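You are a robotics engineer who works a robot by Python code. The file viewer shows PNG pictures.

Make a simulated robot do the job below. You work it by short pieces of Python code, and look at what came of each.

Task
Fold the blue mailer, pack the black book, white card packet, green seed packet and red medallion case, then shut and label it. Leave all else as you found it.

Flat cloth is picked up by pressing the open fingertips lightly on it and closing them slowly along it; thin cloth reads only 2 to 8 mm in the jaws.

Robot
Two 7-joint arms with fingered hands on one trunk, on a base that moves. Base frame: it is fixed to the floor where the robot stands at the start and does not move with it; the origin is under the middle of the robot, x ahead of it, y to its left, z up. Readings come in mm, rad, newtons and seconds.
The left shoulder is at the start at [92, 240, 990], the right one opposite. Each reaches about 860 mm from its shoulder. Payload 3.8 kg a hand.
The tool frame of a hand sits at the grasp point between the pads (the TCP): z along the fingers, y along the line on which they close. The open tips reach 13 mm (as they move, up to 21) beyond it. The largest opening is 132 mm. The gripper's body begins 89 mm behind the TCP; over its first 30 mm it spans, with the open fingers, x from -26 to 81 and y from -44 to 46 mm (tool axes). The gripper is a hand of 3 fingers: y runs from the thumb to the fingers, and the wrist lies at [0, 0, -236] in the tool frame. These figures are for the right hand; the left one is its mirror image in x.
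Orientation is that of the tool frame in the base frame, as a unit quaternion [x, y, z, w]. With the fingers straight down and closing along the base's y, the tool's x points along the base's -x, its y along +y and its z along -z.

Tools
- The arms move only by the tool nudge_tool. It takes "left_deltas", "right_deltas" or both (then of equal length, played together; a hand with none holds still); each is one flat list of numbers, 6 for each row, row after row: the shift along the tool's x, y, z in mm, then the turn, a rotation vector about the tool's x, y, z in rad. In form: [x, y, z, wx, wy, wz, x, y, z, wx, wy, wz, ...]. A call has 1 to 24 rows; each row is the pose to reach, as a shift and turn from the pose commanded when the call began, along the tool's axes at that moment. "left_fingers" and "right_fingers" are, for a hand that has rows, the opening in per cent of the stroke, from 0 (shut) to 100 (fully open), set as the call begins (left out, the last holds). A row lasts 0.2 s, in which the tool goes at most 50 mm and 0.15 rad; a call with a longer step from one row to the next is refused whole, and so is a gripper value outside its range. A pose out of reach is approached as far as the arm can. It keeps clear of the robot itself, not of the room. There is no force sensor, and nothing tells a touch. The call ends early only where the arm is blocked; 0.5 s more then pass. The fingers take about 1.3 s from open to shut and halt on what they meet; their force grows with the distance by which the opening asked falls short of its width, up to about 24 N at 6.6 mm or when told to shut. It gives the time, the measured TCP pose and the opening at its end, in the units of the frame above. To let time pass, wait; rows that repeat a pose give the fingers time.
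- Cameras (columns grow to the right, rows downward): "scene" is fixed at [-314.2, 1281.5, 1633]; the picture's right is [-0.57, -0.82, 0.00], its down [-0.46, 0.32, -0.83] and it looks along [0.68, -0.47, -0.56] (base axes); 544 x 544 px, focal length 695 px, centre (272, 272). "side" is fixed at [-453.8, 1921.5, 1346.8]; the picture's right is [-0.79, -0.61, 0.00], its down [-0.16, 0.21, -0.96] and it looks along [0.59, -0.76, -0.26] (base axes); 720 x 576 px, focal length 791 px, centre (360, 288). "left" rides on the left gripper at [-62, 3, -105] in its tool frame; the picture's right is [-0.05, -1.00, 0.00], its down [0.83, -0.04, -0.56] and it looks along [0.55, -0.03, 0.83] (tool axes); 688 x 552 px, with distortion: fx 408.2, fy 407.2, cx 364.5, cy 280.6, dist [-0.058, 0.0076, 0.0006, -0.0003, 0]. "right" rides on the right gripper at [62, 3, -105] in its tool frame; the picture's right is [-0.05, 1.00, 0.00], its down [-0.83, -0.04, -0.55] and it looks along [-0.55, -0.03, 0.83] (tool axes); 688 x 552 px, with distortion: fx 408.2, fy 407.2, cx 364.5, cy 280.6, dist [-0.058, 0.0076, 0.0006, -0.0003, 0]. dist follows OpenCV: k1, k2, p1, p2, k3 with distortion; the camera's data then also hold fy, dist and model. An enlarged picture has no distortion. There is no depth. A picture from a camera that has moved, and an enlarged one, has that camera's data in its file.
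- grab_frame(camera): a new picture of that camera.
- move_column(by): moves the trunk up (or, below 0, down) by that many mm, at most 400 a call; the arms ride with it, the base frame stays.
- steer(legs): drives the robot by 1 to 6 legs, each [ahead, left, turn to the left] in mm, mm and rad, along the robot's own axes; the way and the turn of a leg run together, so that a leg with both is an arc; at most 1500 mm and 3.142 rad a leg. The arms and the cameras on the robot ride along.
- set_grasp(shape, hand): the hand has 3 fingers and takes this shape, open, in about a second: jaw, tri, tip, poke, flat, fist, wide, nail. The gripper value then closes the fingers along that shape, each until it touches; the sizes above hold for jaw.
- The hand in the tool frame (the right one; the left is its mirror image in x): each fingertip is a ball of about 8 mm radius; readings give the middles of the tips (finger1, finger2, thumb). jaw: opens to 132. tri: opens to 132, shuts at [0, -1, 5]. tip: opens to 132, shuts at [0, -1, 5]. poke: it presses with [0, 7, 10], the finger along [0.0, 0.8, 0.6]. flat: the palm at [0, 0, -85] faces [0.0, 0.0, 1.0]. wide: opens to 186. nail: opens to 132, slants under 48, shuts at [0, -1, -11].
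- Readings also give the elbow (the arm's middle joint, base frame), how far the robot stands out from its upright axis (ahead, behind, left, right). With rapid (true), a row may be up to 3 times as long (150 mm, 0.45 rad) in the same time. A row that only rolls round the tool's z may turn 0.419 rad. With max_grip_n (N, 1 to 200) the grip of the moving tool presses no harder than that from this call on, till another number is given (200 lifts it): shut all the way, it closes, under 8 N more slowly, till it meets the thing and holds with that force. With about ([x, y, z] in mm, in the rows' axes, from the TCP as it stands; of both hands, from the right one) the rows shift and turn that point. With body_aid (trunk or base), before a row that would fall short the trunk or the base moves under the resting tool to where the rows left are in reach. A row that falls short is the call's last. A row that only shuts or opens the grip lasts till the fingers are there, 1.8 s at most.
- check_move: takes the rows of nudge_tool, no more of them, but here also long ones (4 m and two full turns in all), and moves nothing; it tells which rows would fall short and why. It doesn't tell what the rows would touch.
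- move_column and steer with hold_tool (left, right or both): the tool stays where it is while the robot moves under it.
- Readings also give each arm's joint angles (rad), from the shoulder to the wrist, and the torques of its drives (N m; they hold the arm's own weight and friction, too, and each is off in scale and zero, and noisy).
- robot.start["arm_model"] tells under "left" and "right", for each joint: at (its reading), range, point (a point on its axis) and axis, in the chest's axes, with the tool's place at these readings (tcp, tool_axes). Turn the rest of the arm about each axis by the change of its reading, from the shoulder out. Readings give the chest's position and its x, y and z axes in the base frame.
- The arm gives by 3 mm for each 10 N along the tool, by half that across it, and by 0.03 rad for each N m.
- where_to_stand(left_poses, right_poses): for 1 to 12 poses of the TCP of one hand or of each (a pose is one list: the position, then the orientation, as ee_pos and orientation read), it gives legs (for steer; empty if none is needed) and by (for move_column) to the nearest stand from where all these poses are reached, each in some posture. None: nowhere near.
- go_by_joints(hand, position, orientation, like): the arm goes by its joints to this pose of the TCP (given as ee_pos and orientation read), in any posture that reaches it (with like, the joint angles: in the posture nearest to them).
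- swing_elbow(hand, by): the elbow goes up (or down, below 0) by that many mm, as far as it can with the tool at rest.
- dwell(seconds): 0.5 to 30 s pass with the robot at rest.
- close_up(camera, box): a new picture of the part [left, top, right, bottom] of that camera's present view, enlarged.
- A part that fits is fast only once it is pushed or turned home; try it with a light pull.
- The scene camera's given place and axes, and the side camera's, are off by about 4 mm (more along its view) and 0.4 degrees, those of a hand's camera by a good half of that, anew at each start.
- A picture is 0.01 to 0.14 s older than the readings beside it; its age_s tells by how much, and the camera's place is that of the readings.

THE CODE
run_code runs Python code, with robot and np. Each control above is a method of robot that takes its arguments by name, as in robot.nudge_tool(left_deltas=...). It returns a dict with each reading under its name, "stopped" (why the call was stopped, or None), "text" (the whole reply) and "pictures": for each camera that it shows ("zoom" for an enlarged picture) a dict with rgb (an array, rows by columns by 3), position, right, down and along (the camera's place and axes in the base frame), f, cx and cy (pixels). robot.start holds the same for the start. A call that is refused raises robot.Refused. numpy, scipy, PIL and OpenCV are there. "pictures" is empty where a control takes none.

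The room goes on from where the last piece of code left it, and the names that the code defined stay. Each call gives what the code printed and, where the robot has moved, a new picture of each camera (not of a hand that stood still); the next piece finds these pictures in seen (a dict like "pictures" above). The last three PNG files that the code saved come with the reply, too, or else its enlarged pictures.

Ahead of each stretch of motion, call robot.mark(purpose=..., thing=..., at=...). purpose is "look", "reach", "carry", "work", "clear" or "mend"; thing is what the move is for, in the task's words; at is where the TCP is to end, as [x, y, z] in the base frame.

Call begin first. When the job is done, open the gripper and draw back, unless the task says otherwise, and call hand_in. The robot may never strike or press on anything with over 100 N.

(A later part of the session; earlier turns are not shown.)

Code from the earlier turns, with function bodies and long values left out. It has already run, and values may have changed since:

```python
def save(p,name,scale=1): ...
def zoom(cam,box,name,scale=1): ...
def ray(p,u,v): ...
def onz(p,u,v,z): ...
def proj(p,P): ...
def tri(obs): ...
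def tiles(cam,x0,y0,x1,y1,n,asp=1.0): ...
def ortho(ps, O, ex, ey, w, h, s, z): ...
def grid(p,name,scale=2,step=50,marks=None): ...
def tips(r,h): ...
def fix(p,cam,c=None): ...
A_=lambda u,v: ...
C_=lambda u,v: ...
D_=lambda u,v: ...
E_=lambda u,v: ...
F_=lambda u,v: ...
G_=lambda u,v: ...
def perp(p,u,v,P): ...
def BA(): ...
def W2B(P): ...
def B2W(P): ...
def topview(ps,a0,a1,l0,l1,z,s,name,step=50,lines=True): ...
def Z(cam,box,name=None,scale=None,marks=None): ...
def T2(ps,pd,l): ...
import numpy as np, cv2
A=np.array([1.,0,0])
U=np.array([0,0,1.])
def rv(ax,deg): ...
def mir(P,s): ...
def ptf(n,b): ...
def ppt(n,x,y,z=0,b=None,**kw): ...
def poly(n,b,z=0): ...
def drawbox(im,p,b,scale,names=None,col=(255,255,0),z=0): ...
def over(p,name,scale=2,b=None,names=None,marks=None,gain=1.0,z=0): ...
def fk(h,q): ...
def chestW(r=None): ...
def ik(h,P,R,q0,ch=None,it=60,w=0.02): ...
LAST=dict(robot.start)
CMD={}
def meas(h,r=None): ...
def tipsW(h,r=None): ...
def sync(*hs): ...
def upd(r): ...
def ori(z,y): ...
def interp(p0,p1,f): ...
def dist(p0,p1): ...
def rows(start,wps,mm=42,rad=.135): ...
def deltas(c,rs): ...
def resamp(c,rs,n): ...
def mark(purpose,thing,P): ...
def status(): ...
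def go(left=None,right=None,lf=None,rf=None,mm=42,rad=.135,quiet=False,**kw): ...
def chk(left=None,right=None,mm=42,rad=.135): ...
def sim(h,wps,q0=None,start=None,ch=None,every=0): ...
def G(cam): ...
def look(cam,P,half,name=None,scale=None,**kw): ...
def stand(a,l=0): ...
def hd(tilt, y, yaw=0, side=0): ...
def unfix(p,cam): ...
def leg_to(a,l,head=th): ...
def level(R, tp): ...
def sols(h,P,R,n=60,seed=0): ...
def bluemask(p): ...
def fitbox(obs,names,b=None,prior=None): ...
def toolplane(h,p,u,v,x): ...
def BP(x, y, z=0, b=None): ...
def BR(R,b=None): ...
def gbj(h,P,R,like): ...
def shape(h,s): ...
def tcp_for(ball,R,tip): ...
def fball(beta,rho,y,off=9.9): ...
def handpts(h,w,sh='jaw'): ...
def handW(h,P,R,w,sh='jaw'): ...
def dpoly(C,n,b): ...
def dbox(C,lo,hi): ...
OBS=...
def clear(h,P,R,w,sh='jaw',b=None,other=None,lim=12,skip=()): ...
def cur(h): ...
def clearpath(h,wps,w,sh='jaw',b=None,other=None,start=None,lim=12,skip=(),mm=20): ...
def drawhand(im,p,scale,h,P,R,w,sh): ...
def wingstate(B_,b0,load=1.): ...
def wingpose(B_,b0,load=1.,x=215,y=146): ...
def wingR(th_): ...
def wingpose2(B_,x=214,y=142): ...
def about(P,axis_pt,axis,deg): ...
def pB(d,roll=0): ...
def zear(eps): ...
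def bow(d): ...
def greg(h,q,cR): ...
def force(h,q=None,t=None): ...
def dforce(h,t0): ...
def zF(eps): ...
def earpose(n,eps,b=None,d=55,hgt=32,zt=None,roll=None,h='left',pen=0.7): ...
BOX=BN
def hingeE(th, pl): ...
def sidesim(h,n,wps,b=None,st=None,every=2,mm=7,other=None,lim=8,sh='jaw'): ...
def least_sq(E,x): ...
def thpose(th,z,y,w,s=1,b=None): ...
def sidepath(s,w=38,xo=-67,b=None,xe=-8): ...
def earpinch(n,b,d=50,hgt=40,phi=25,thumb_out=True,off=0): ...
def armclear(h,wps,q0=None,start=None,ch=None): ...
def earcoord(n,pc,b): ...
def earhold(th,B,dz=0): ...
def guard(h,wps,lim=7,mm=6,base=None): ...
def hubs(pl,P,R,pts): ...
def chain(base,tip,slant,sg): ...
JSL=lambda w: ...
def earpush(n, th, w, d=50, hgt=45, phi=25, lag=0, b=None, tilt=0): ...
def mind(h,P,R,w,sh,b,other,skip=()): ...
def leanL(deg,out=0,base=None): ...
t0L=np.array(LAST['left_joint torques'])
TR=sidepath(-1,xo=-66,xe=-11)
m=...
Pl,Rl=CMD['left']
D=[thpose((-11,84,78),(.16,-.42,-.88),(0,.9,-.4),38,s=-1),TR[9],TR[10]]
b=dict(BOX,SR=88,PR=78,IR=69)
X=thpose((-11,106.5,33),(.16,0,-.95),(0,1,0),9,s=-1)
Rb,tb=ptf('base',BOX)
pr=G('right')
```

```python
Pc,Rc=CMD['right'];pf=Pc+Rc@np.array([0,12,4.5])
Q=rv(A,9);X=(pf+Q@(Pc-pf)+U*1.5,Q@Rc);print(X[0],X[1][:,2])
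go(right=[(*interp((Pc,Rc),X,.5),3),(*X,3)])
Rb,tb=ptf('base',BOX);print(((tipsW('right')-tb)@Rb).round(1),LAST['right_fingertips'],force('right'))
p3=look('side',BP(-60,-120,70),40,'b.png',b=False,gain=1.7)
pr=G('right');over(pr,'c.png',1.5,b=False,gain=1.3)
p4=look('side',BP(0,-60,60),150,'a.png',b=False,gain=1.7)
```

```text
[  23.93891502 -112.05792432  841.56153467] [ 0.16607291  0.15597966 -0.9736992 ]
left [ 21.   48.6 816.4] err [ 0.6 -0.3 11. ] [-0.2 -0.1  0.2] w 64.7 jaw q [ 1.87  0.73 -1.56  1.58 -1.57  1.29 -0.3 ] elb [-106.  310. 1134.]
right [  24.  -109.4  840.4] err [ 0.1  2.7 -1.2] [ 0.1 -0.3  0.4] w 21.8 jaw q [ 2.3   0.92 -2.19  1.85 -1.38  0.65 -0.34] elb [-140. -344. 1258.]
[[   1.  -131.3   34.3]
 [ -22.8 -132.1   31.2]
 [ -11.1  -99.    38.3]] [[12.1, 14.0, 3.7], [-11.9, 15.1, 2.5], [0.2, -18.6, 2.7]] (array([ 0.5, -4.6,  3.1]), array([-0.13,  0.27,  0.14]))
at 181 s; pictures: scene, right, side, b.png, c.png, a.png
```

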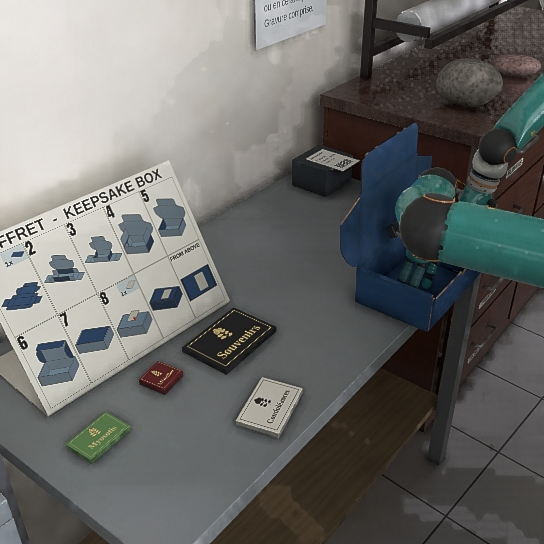

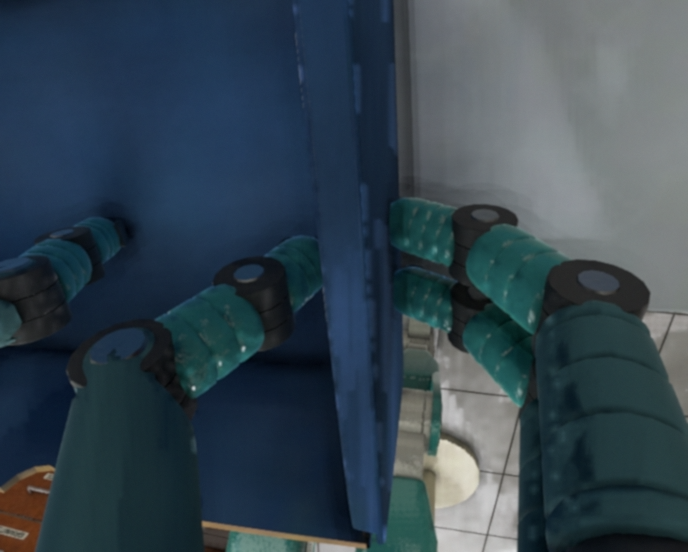

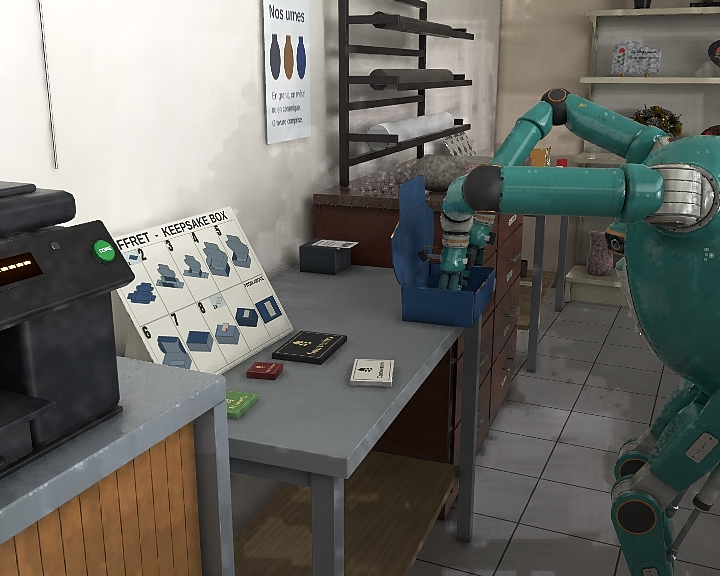

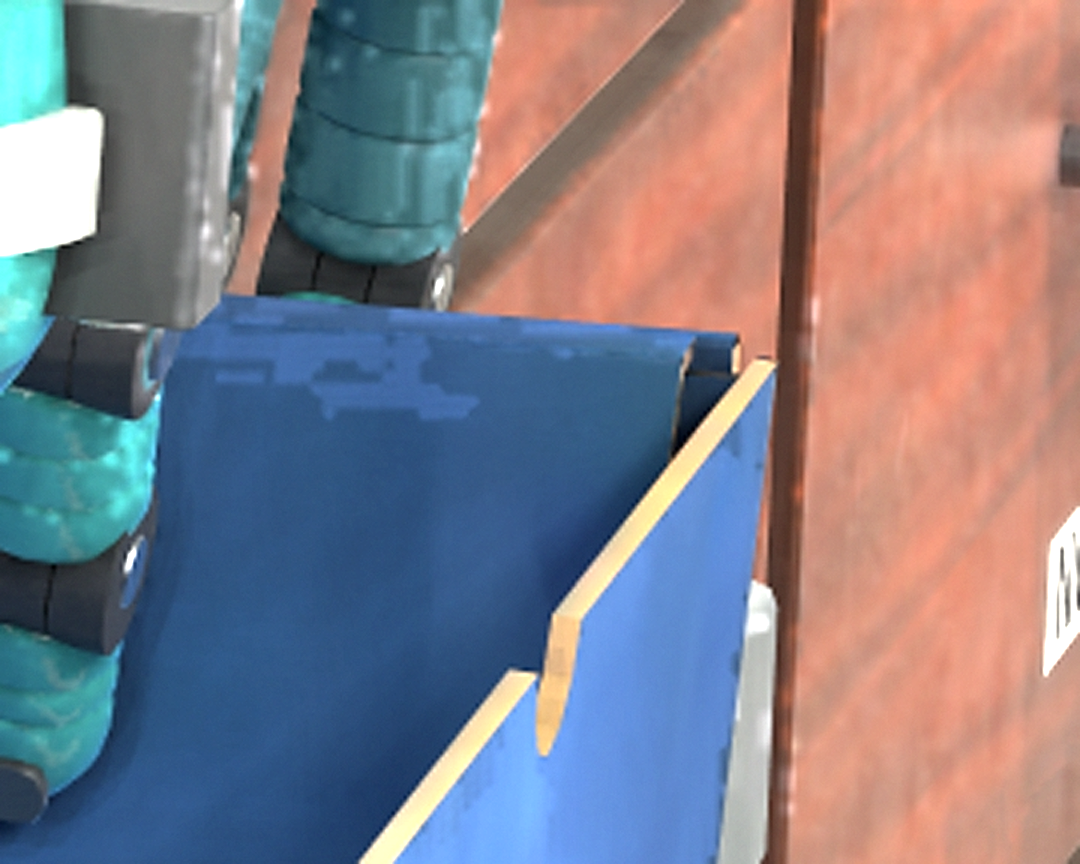

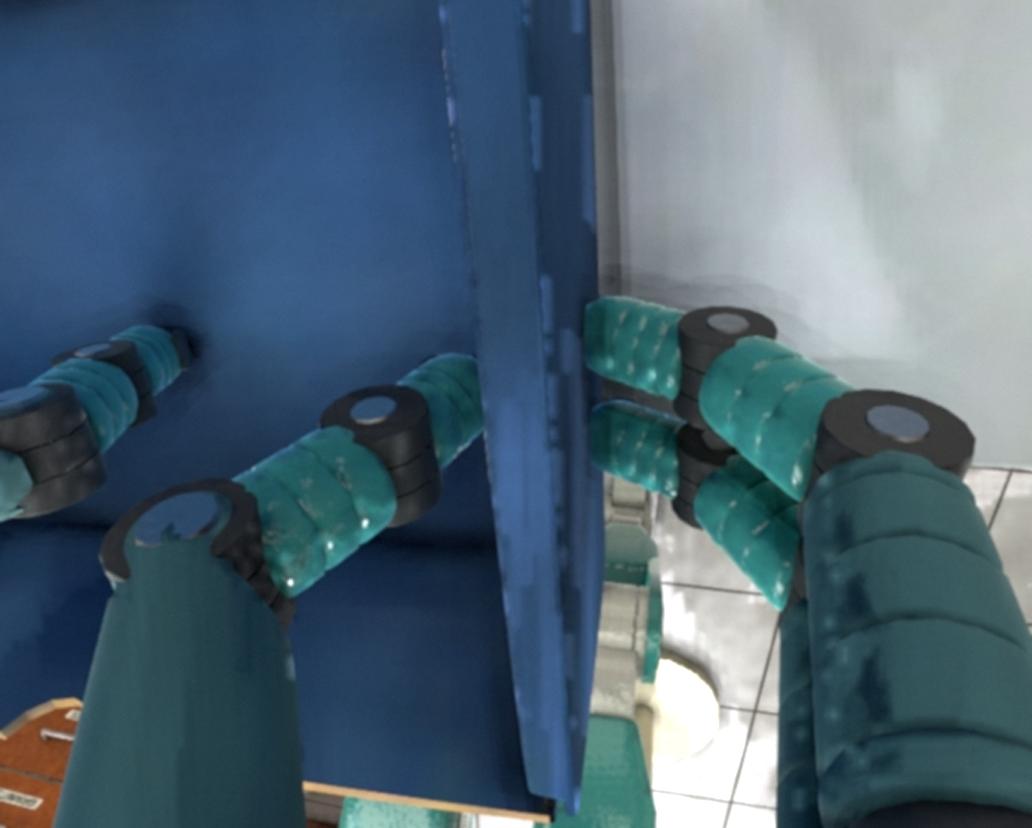

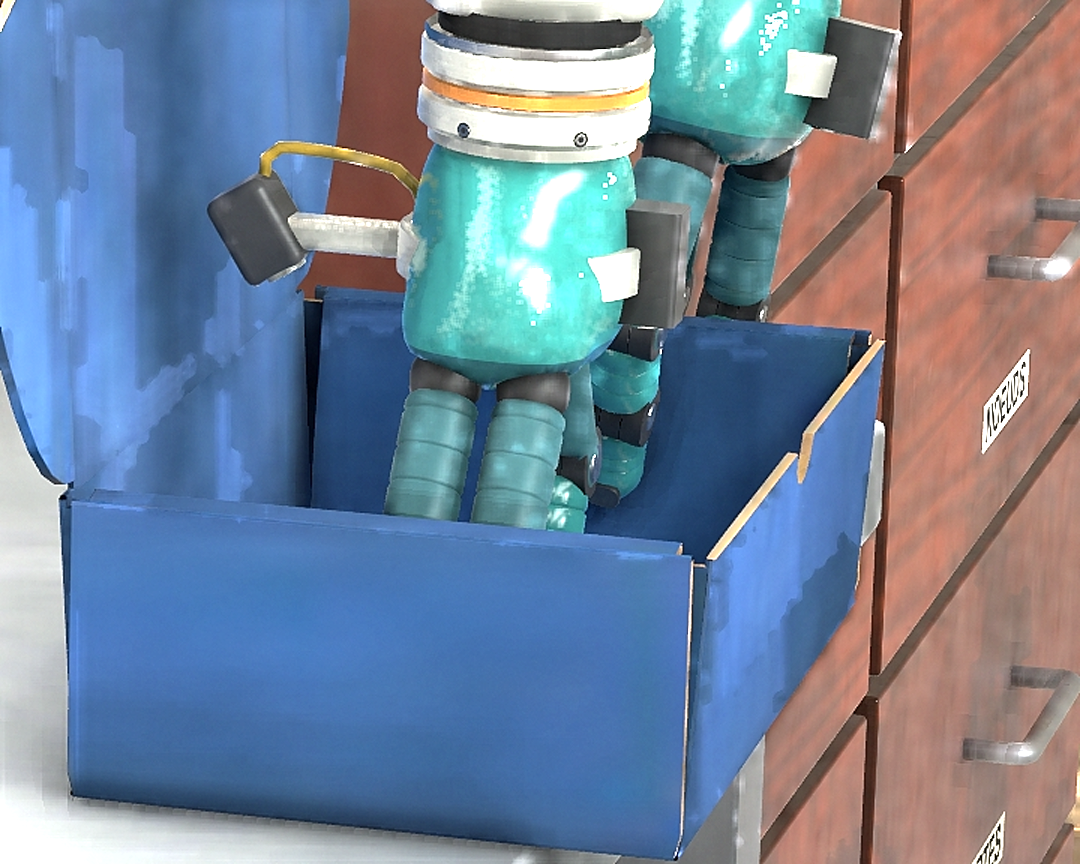

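```python
X0=thpose((-11,92.5,34),(.16,.0,-.95),(0,1,0),24,s=-1)
X1=thpose((-11,91.5,16),(.14,.08,-.95),(0,1,.08),24,s=-1)
X2=thpose((-11,108,17),(.14,.02,-.95),(0,1,.02),9,s=-1)
for X in (X1,X2): print(clear('right',*X,other=cur('left'),b=dict(BOX,SR=90,PR=90,IR=79,B=88),lim=15,skip=('SR','IR','eFR','eBR','PR')))
go(right=[(*X0[:2],6),(*X1[:2],7)],rf=18,quiet=True)
Rb,tb=ptf('base',BOX);print(((tipsW('right')-tb)@Rb).round(1),LAST['right_fingertips'],force('right'),(meas('right')[0]-CMD['right'][0]).round(1))
go(right=[(*X2[:2],3)],rf=0)
print(((tipsW('right')-tb)@Rb).round(1),LAST['right_fingertips'],force('right'))
p3=look('side',BP(-60,-120,70),40,'b.png',b=False,gain=1.7)
pr=G('right');over(pr,'c.png',1.5,b=False,gain=1.3)
p4=look('side',BP(0,-60,60),150,'a.png',b=False,gain=1.7)
```

```text
['base:thT 4', 'table:thT 7']
['base:thT 5', 'table:f2T 7']
[[   2.6 -132.3   22.4]
 [ -21.4 -133.2   18.6]
 [  -9.5  -90.8   18. ]] [[12.5, 20.5, 5.2], [-11.8, 21.2, 5.4], [0.1, -21.2, 4.6]] (array([-0.6,  0.9, -8.4]), array([ 0.13, -0.27,  0.14])) [1.2 0.1 3.5]
left [ 21.   48.7 816.4] err [ 0.5 -0.1 11. ] [-0.2 -0.1  0.2] w 64.7 jaw q [ 1.87  0.73 -1.56  1.58 -1.57  1.29 -0.3 ] elb [-106.  310. 1134.]
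right [  26.6 -111.8  823.1] err [2.6 0.9 0.6] [-0.3 -0.2 -0.2] w 16.4 jaw q [ 2.3   0.77 -2.21  1.77 -1.38  0.78 -0.28] elb [-122. -299. 1254.]
[[   4.  -130.9   19.6]
 [ -21.1 -131.    16.9]
 [  -8.4 -109.    19.5]] [[12.7, 10.6, 3.3], [-12.5, 10.8, 2.3], [0.4, -11.2, 1.0]] (array([-2.5,  1.5,  0. ]), array([0.27, 0.01, 0.17]))
at 183 s; pictures: scene, right, side, b.png, c.png, a.png
```

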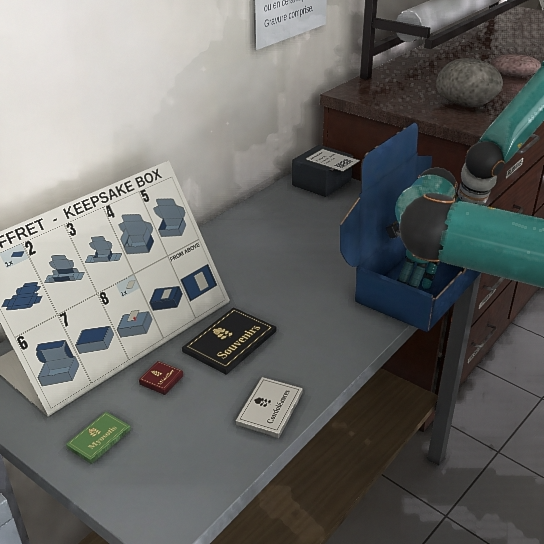

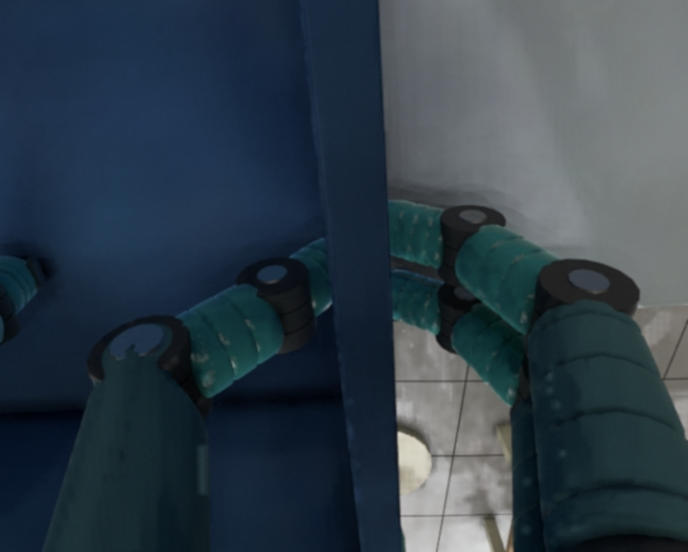

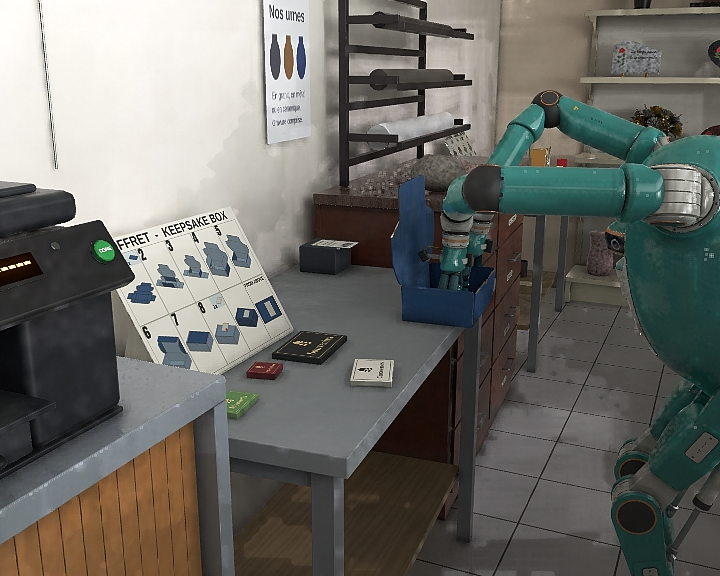

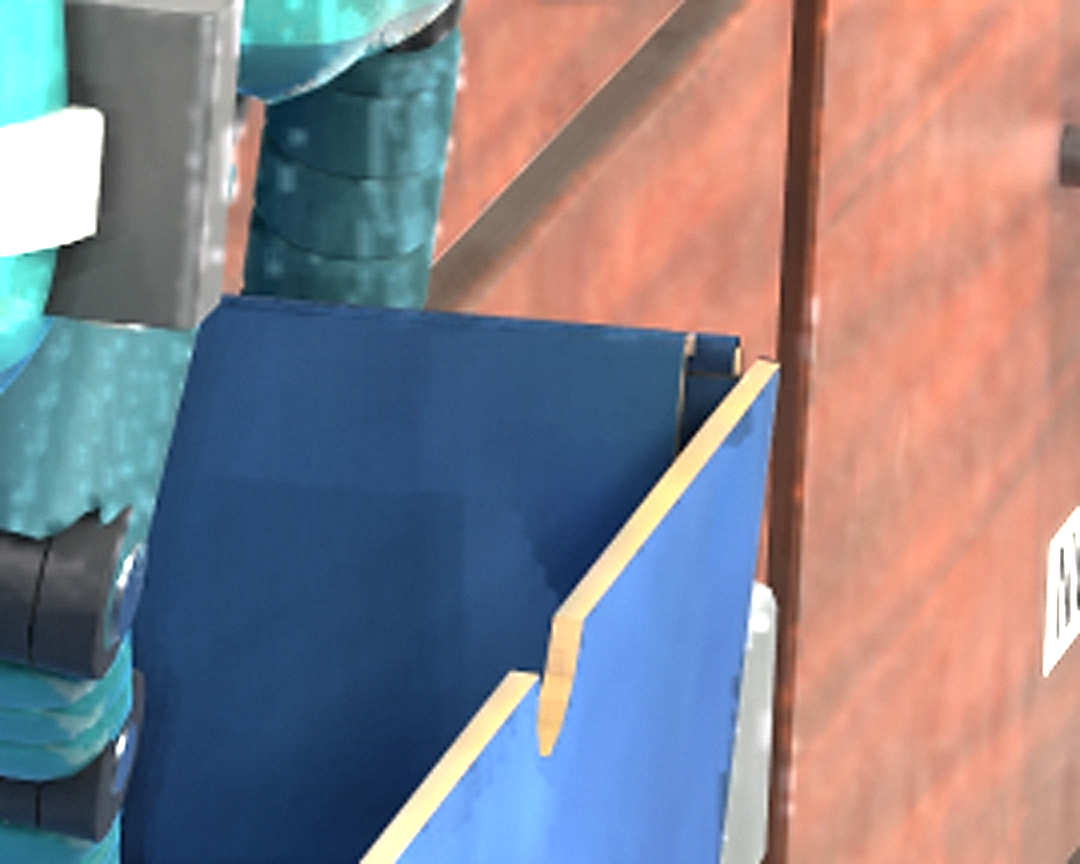

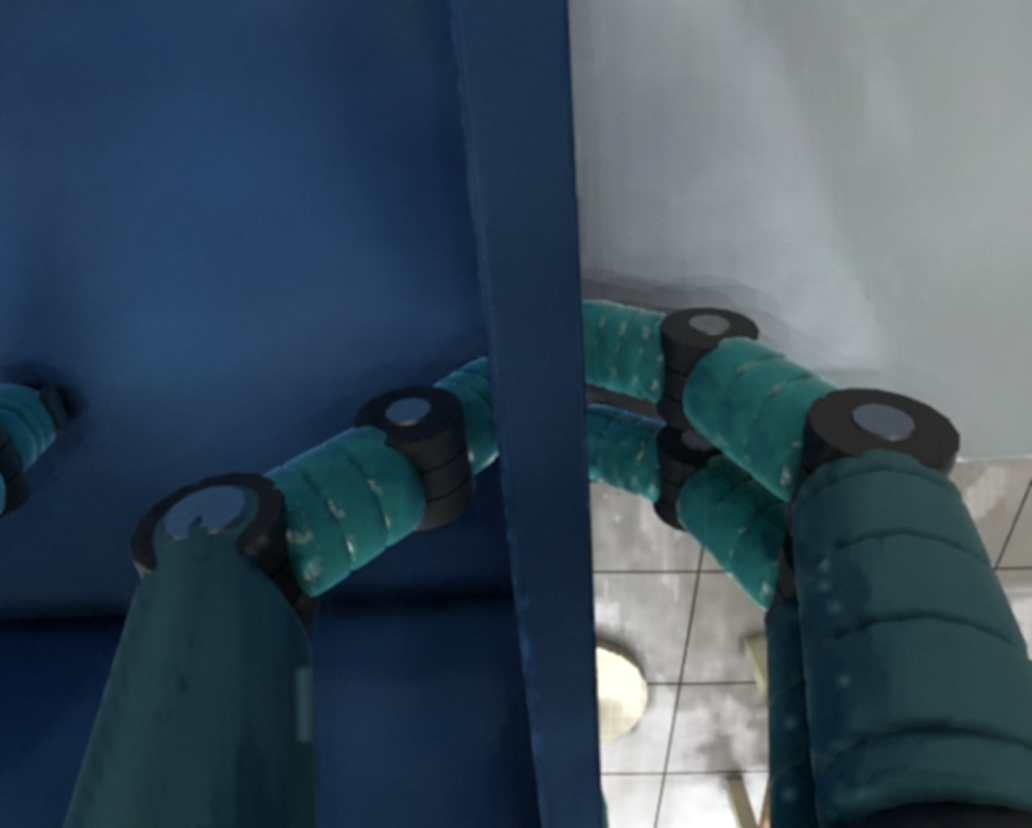

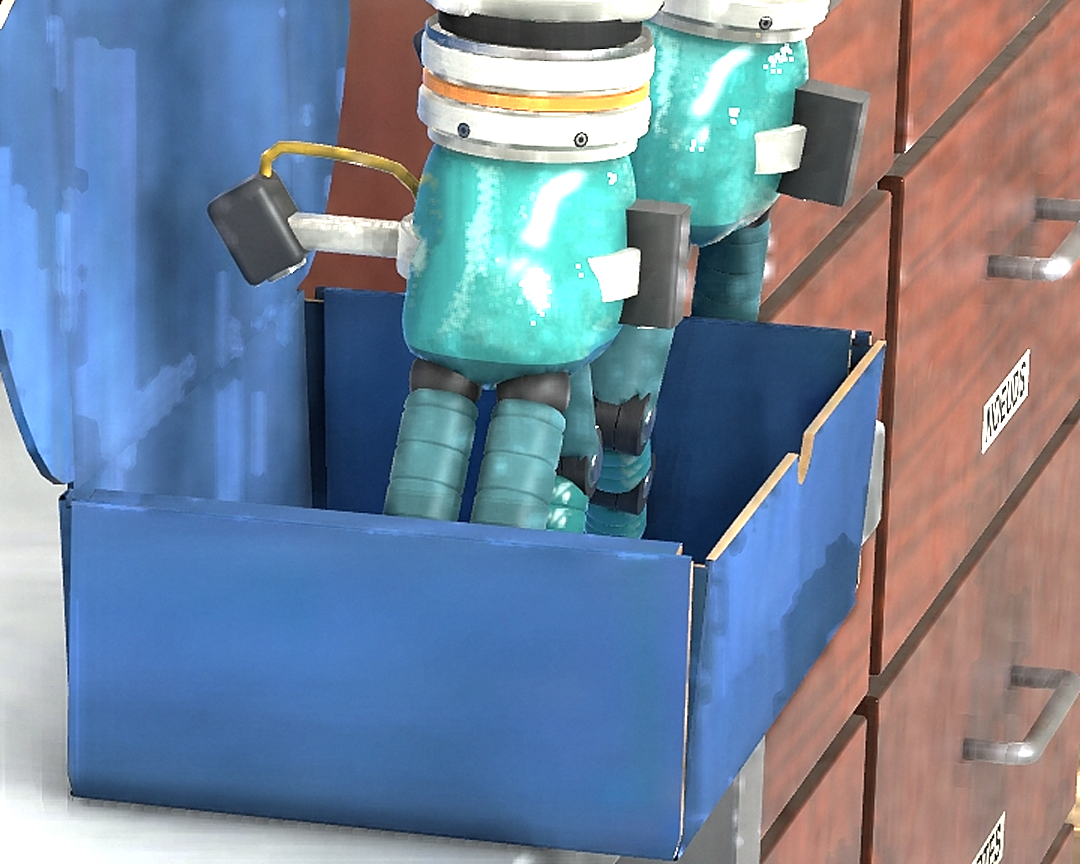

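```python
Pc,Rc=CMD['right']
go(right=[(Pc,Rc),(Pc-U*2,Rc),(Pc-U*4.5,Rc)],max_grip_n=6)
print(((tipsW('right')-tb)@Rb).round(1),LAST['right_fingertips'],force('right'))
p3=look('side',BP(-60,-120,70),40,'b.png',b=False,gain=1.7)
for P_ in (70,75,80,85,90):
    b=dict(BOX,SR=90,PR=P_,IR=180-P_);print(P_,[(proj(p3,W2B(ppt(n,*X,b=b)))[0]*1.5).round(0) for n,X in (('SR',(-80.4,-202.8,-1.4)),('PR',(-76.4,-208.6,-1.4)))])
pr=G('right');over(pr,'c.png',1.5,b=False,gain=1.3)
```

```text
left [ 20.9  48.7 816.4] err [ 0.4 -0.1 11. ] [-0.2 -0.2  0.2] w 64.7 jaw q [ 1.87  0.73 -1.56  1.58 -1.57  1.29 -0.3 ] elb [-106.  310. 1134.]
right [  23.7 -112.5  820.8] err [-0.3  0.2  2.8] [-0.1 -0.  -0.2] w 14.4 jaw q [ 2.29  0.77 -2.21  1.77 -1.38  0.78 -0.28] elb [-124. -299. 1250.]
[[   1.2 -131.7   16.7]
 [ -23.1 -131.8   13.9]
 [ -11.  -109.1   16. ]] [[12.8, 10.8, 3.8], [-11.7, 10.9, 3.1], [0.6, -11.8, 2.2]] (array([-0.5,  2.4, -5.7]), array([ 0.21, -0.16,  0.11]))
70 [array([752., 332.]), array([699., 323.])]
75 [array([752., 332.]), array([699., 329.])]
80 [array([752., 332.]), array([698., 335.])]
85 [array([752., 332.]), array([697., 342.])]
90 [array([752., 332.]), array([697., 348.])]
at 184 s; pictures: scene, right, side, b.png, c.png
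```

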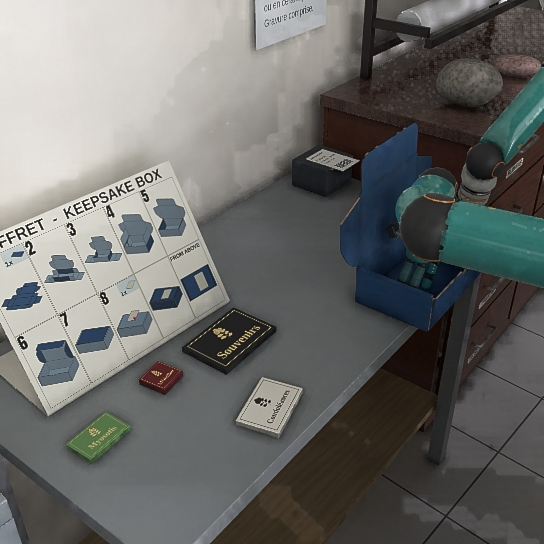

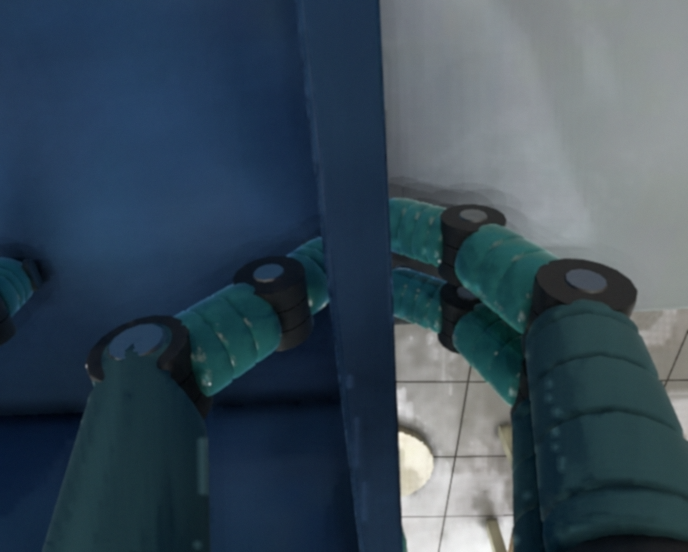

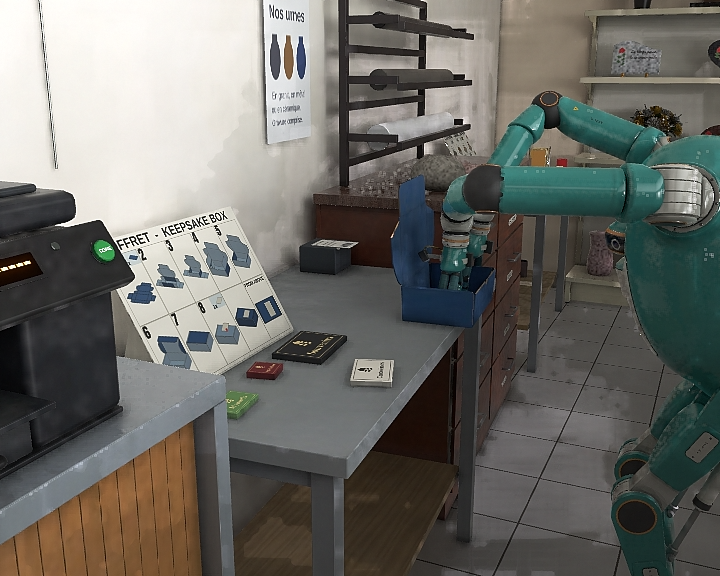

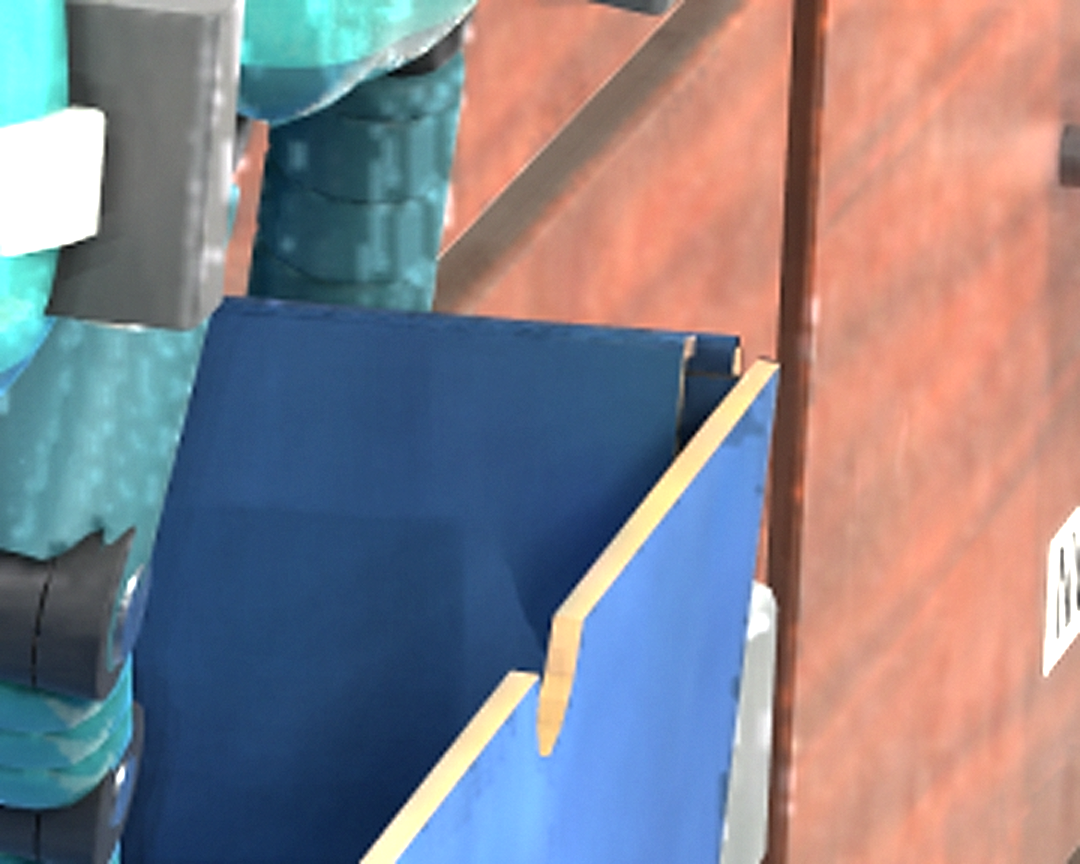

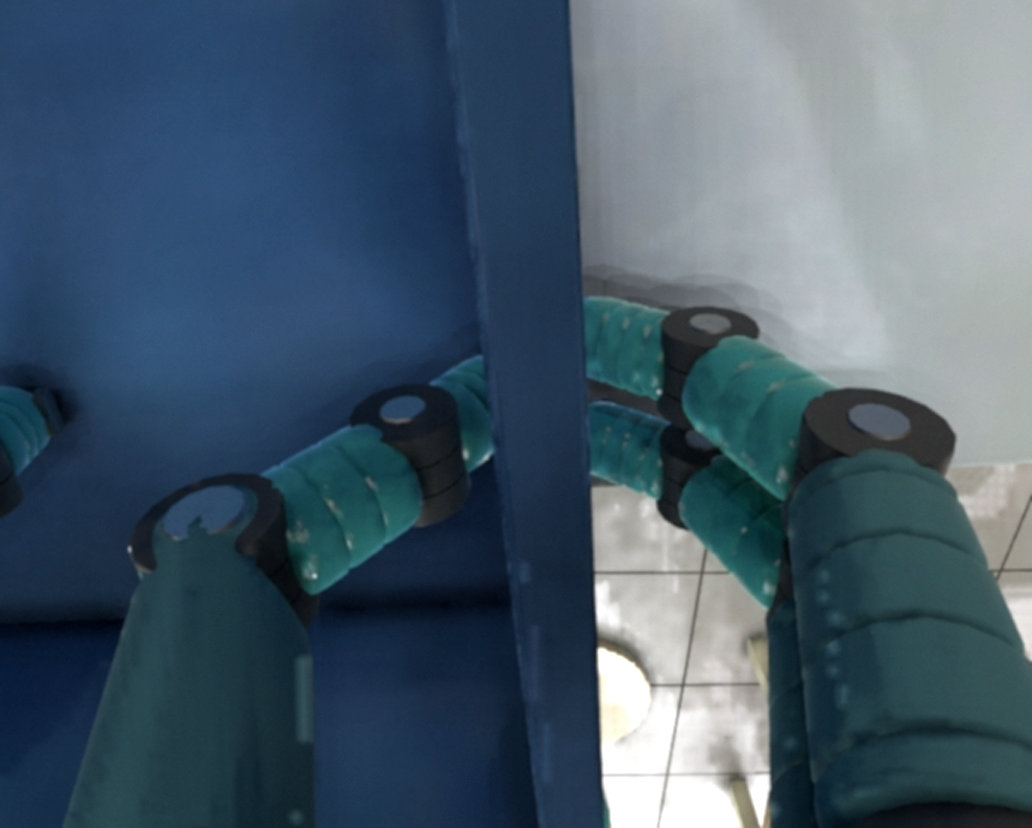

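```python
Pc,Rc=CMD['right']
go(right=[(Pc+U*5,Rc)],rf=22,max_grip_n=200)
print(((tipsW('right')-tb)@Rb).round(1),LAST['right_fingertips'])
p3=look('side',BP(-60,-120,70),40,'b.png',b=False,gain=1.7)
pr=G('right');over(pr,'c.png',1.5,b=False,gain=1.3)
p4=look('side',BP(0,-60,60),150,'a.png',b=False,gain=1.7)
```

```text
left [ 21.   48.7 816.4] err [ 0.5 -0.1 11. ] [-0.2 -0.1  0.2] w 64.7 jaw q [ 1.87  0.73 -1.56  1.58 -1.57  1.29 -0.3 ] elb [-106.  310. 1134.]
right [  24.  -112.   823.1] err [0.  0.6 0.1] [ 0.3  0.1 -0. ] w 28.2 jaw q [ 2.3   0.78 -2.21  1.77 -1.38  0.78 -0.28] elb [-126. -302. 1250.]
[[   0.8 -142.    17.2]
 [ -22.5 -142.3   14.3]
 [ -11.3  -97.    17.2]] [[11.7, 21.5, 5.6], [-11.7, 21.8, 5.1], [-0.2, -23.5, 3.1]]
at 186 s; pictures: scene, right, side, b.png, c.png, a.png
```

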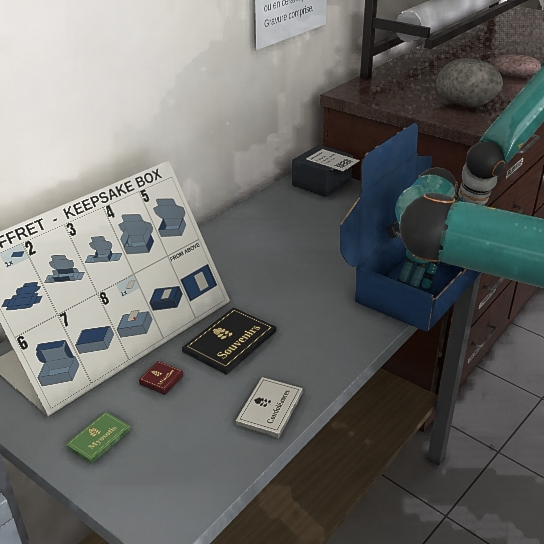

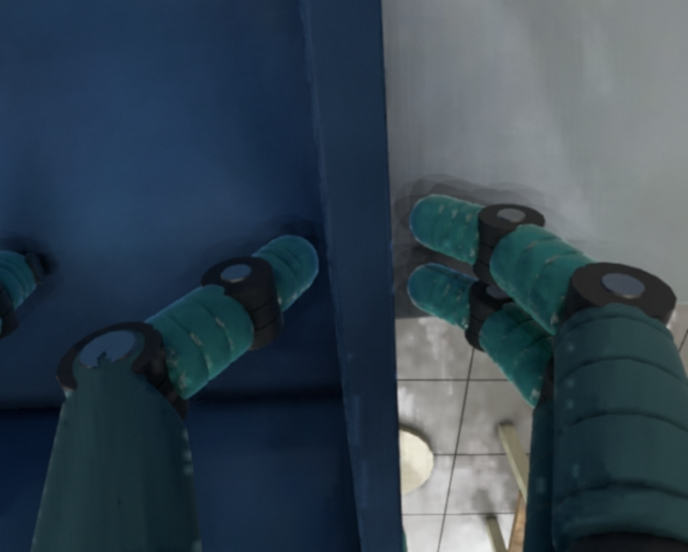

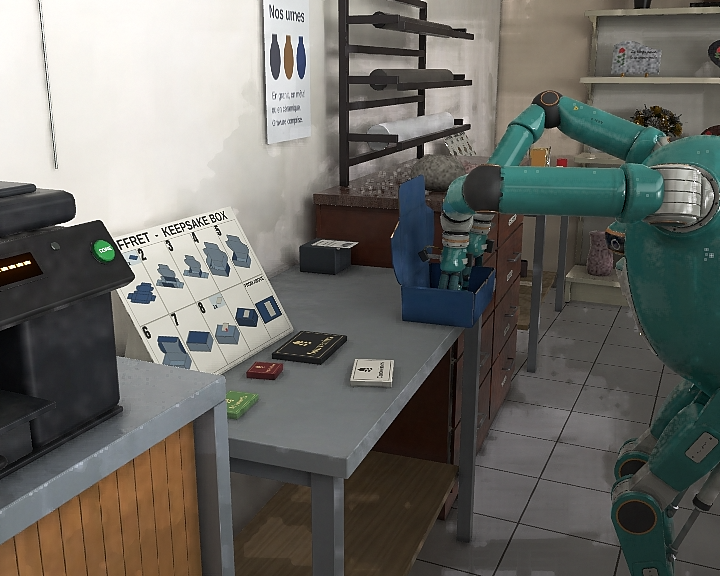

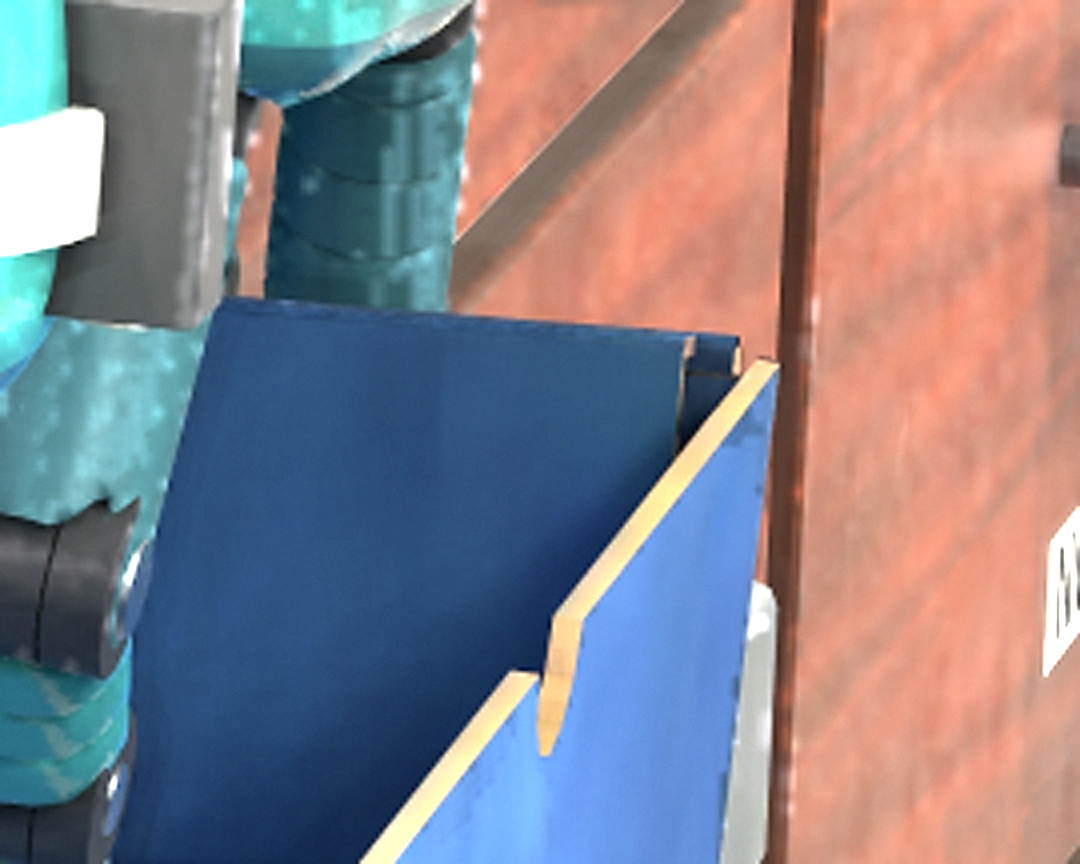

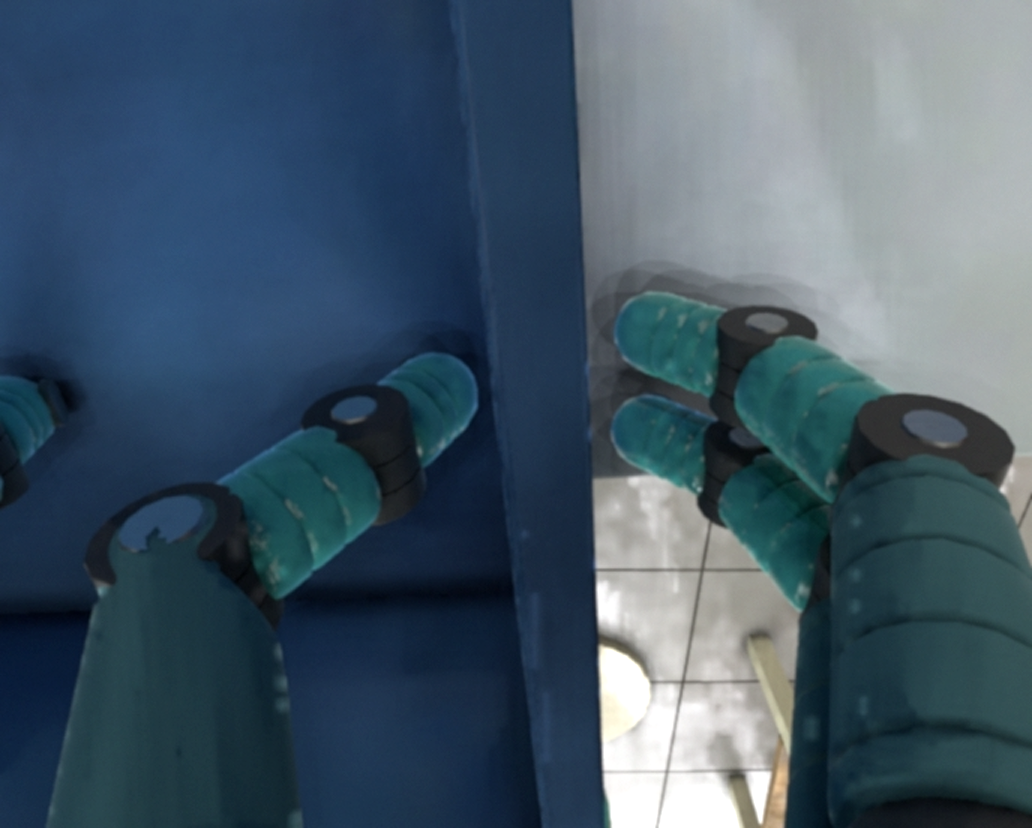

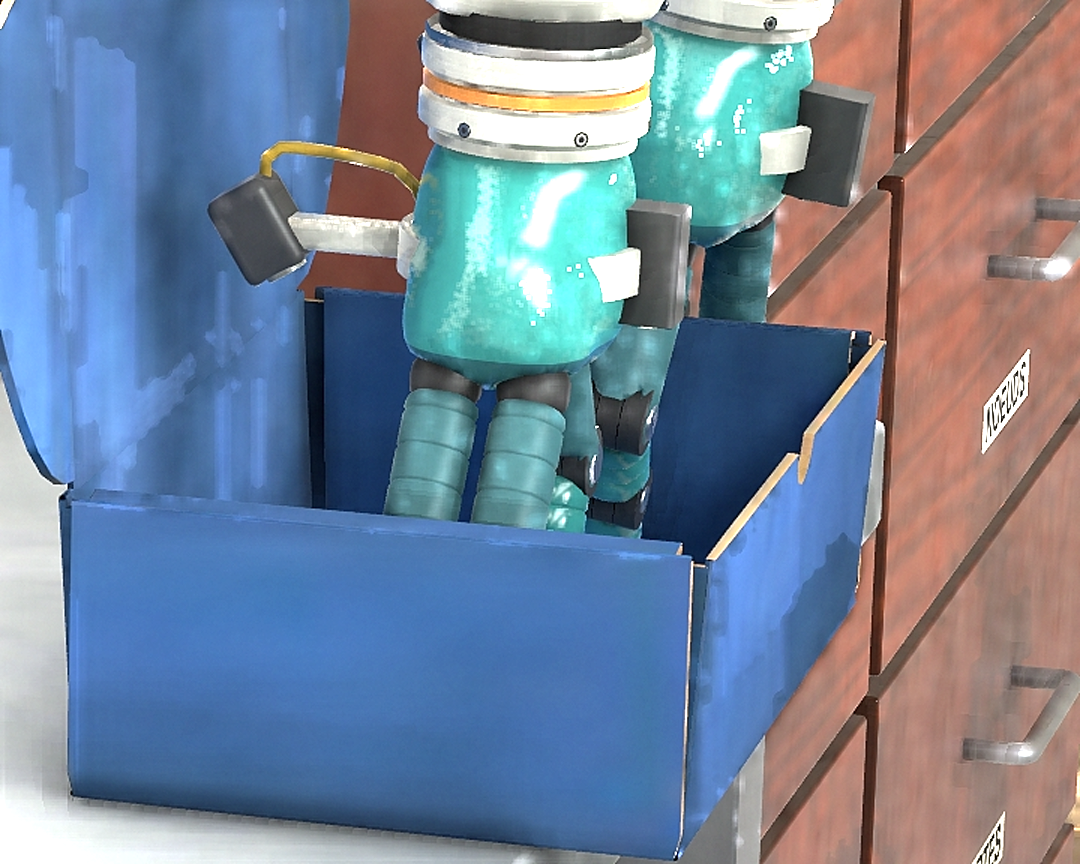

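```python
BOX.update(SR=90,PR=79,IR=101,B=88,F=86,eFR=90,eBR=90)
Pc,Rc=CMD['right'];T=tipsW('right');wallc=(T[2][1]+(T[0][1]+T[1][1])/2)/2;print(wallc,ppt('SR',-11,-140,3.3))
Rs=BR(ori((.02,.1,-1),(0,-1,0)));ft=np.array([0,21.6,5.3]);ball=ppt('IR',-19,-208,0)+U*9.7;Ps=ball-Rs@ft
pth=[(Pc+U*84,interp((Pc,Rc),(Ps,Rs),.5)[1],30),(Ps+U*9,Rs,16)]
clearpath('right',pth+[(Ps-U*2,Rs)],28,other=cur('left'),lim=9)
mark('work','blue mailer: press the right tabs into their slots',Ps-U*10)
go(right=pth,quiet=True);sync('right');t0R=np.array(LAST['right_joint torques']);print(tipsW('right').round(1),ball)
go(right=[(Ps-U*10,Rs,5)])
print(tipsW('right').round(1),dforce('right',t0R))
p3=look('side',BP(-60,-120,70),40,'b.png',b=False,gain=1.7)
pr=G('right');over(pr,'c.png',1.5,b=False,gain=1.5)
```

```text
-111.1694156959453 [  24.6540757 -111.3086264  819.4      ]
   [  24. -113.  840.] ['IR:thT 8']
   [  24. -113.  857.] ['IR:thT 8']
   [  24. -113.  873.] ['IR:thT 8']
   [  24. -113.  890.] ['IR:thT 9']
   [ 16. -87. 897.] ['eFR:f2T 5', 'SR:f2T 0', 'PR:f2T -2', 'IR:f2T -1']
[[  29.1 -107.4  900.9]
 [   5.7 -108.2  900.7]
 [  16.2  -63.2  907.8]] [  16.62122727 -108.21383555  891.75933937]
left [ 20.9  48.7 816.4] err [ 0.4 -0.1 11. ] [-0.2 -0.2  0.2] w 64.7 jaw q [ 1.86  0.72 -1.56  1.57 -1.57  1.28 -0.3 ] elb [-105.  307. 1136.]
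right [ 15.5 -86.9 893.6] err [-0.8  0.4  4.4] [-0.3  0.2 -0.4] w 28.3 jaw q [ 2.32  0.87 -2.04  1.7  -1.08  0.95 -0.53] elb [-137. -326. 1268.]
[[  27.7 -106.6  888.3]
 [   3.6 -106.7  887.5]
 [  15.2  -63.2  892.7]] (array([-0.9, -1.3, -9. ]), array([-0.13, -0.43, -0.14]))
at 188 s; pictures: scene, right, side, b.png, c.png
```

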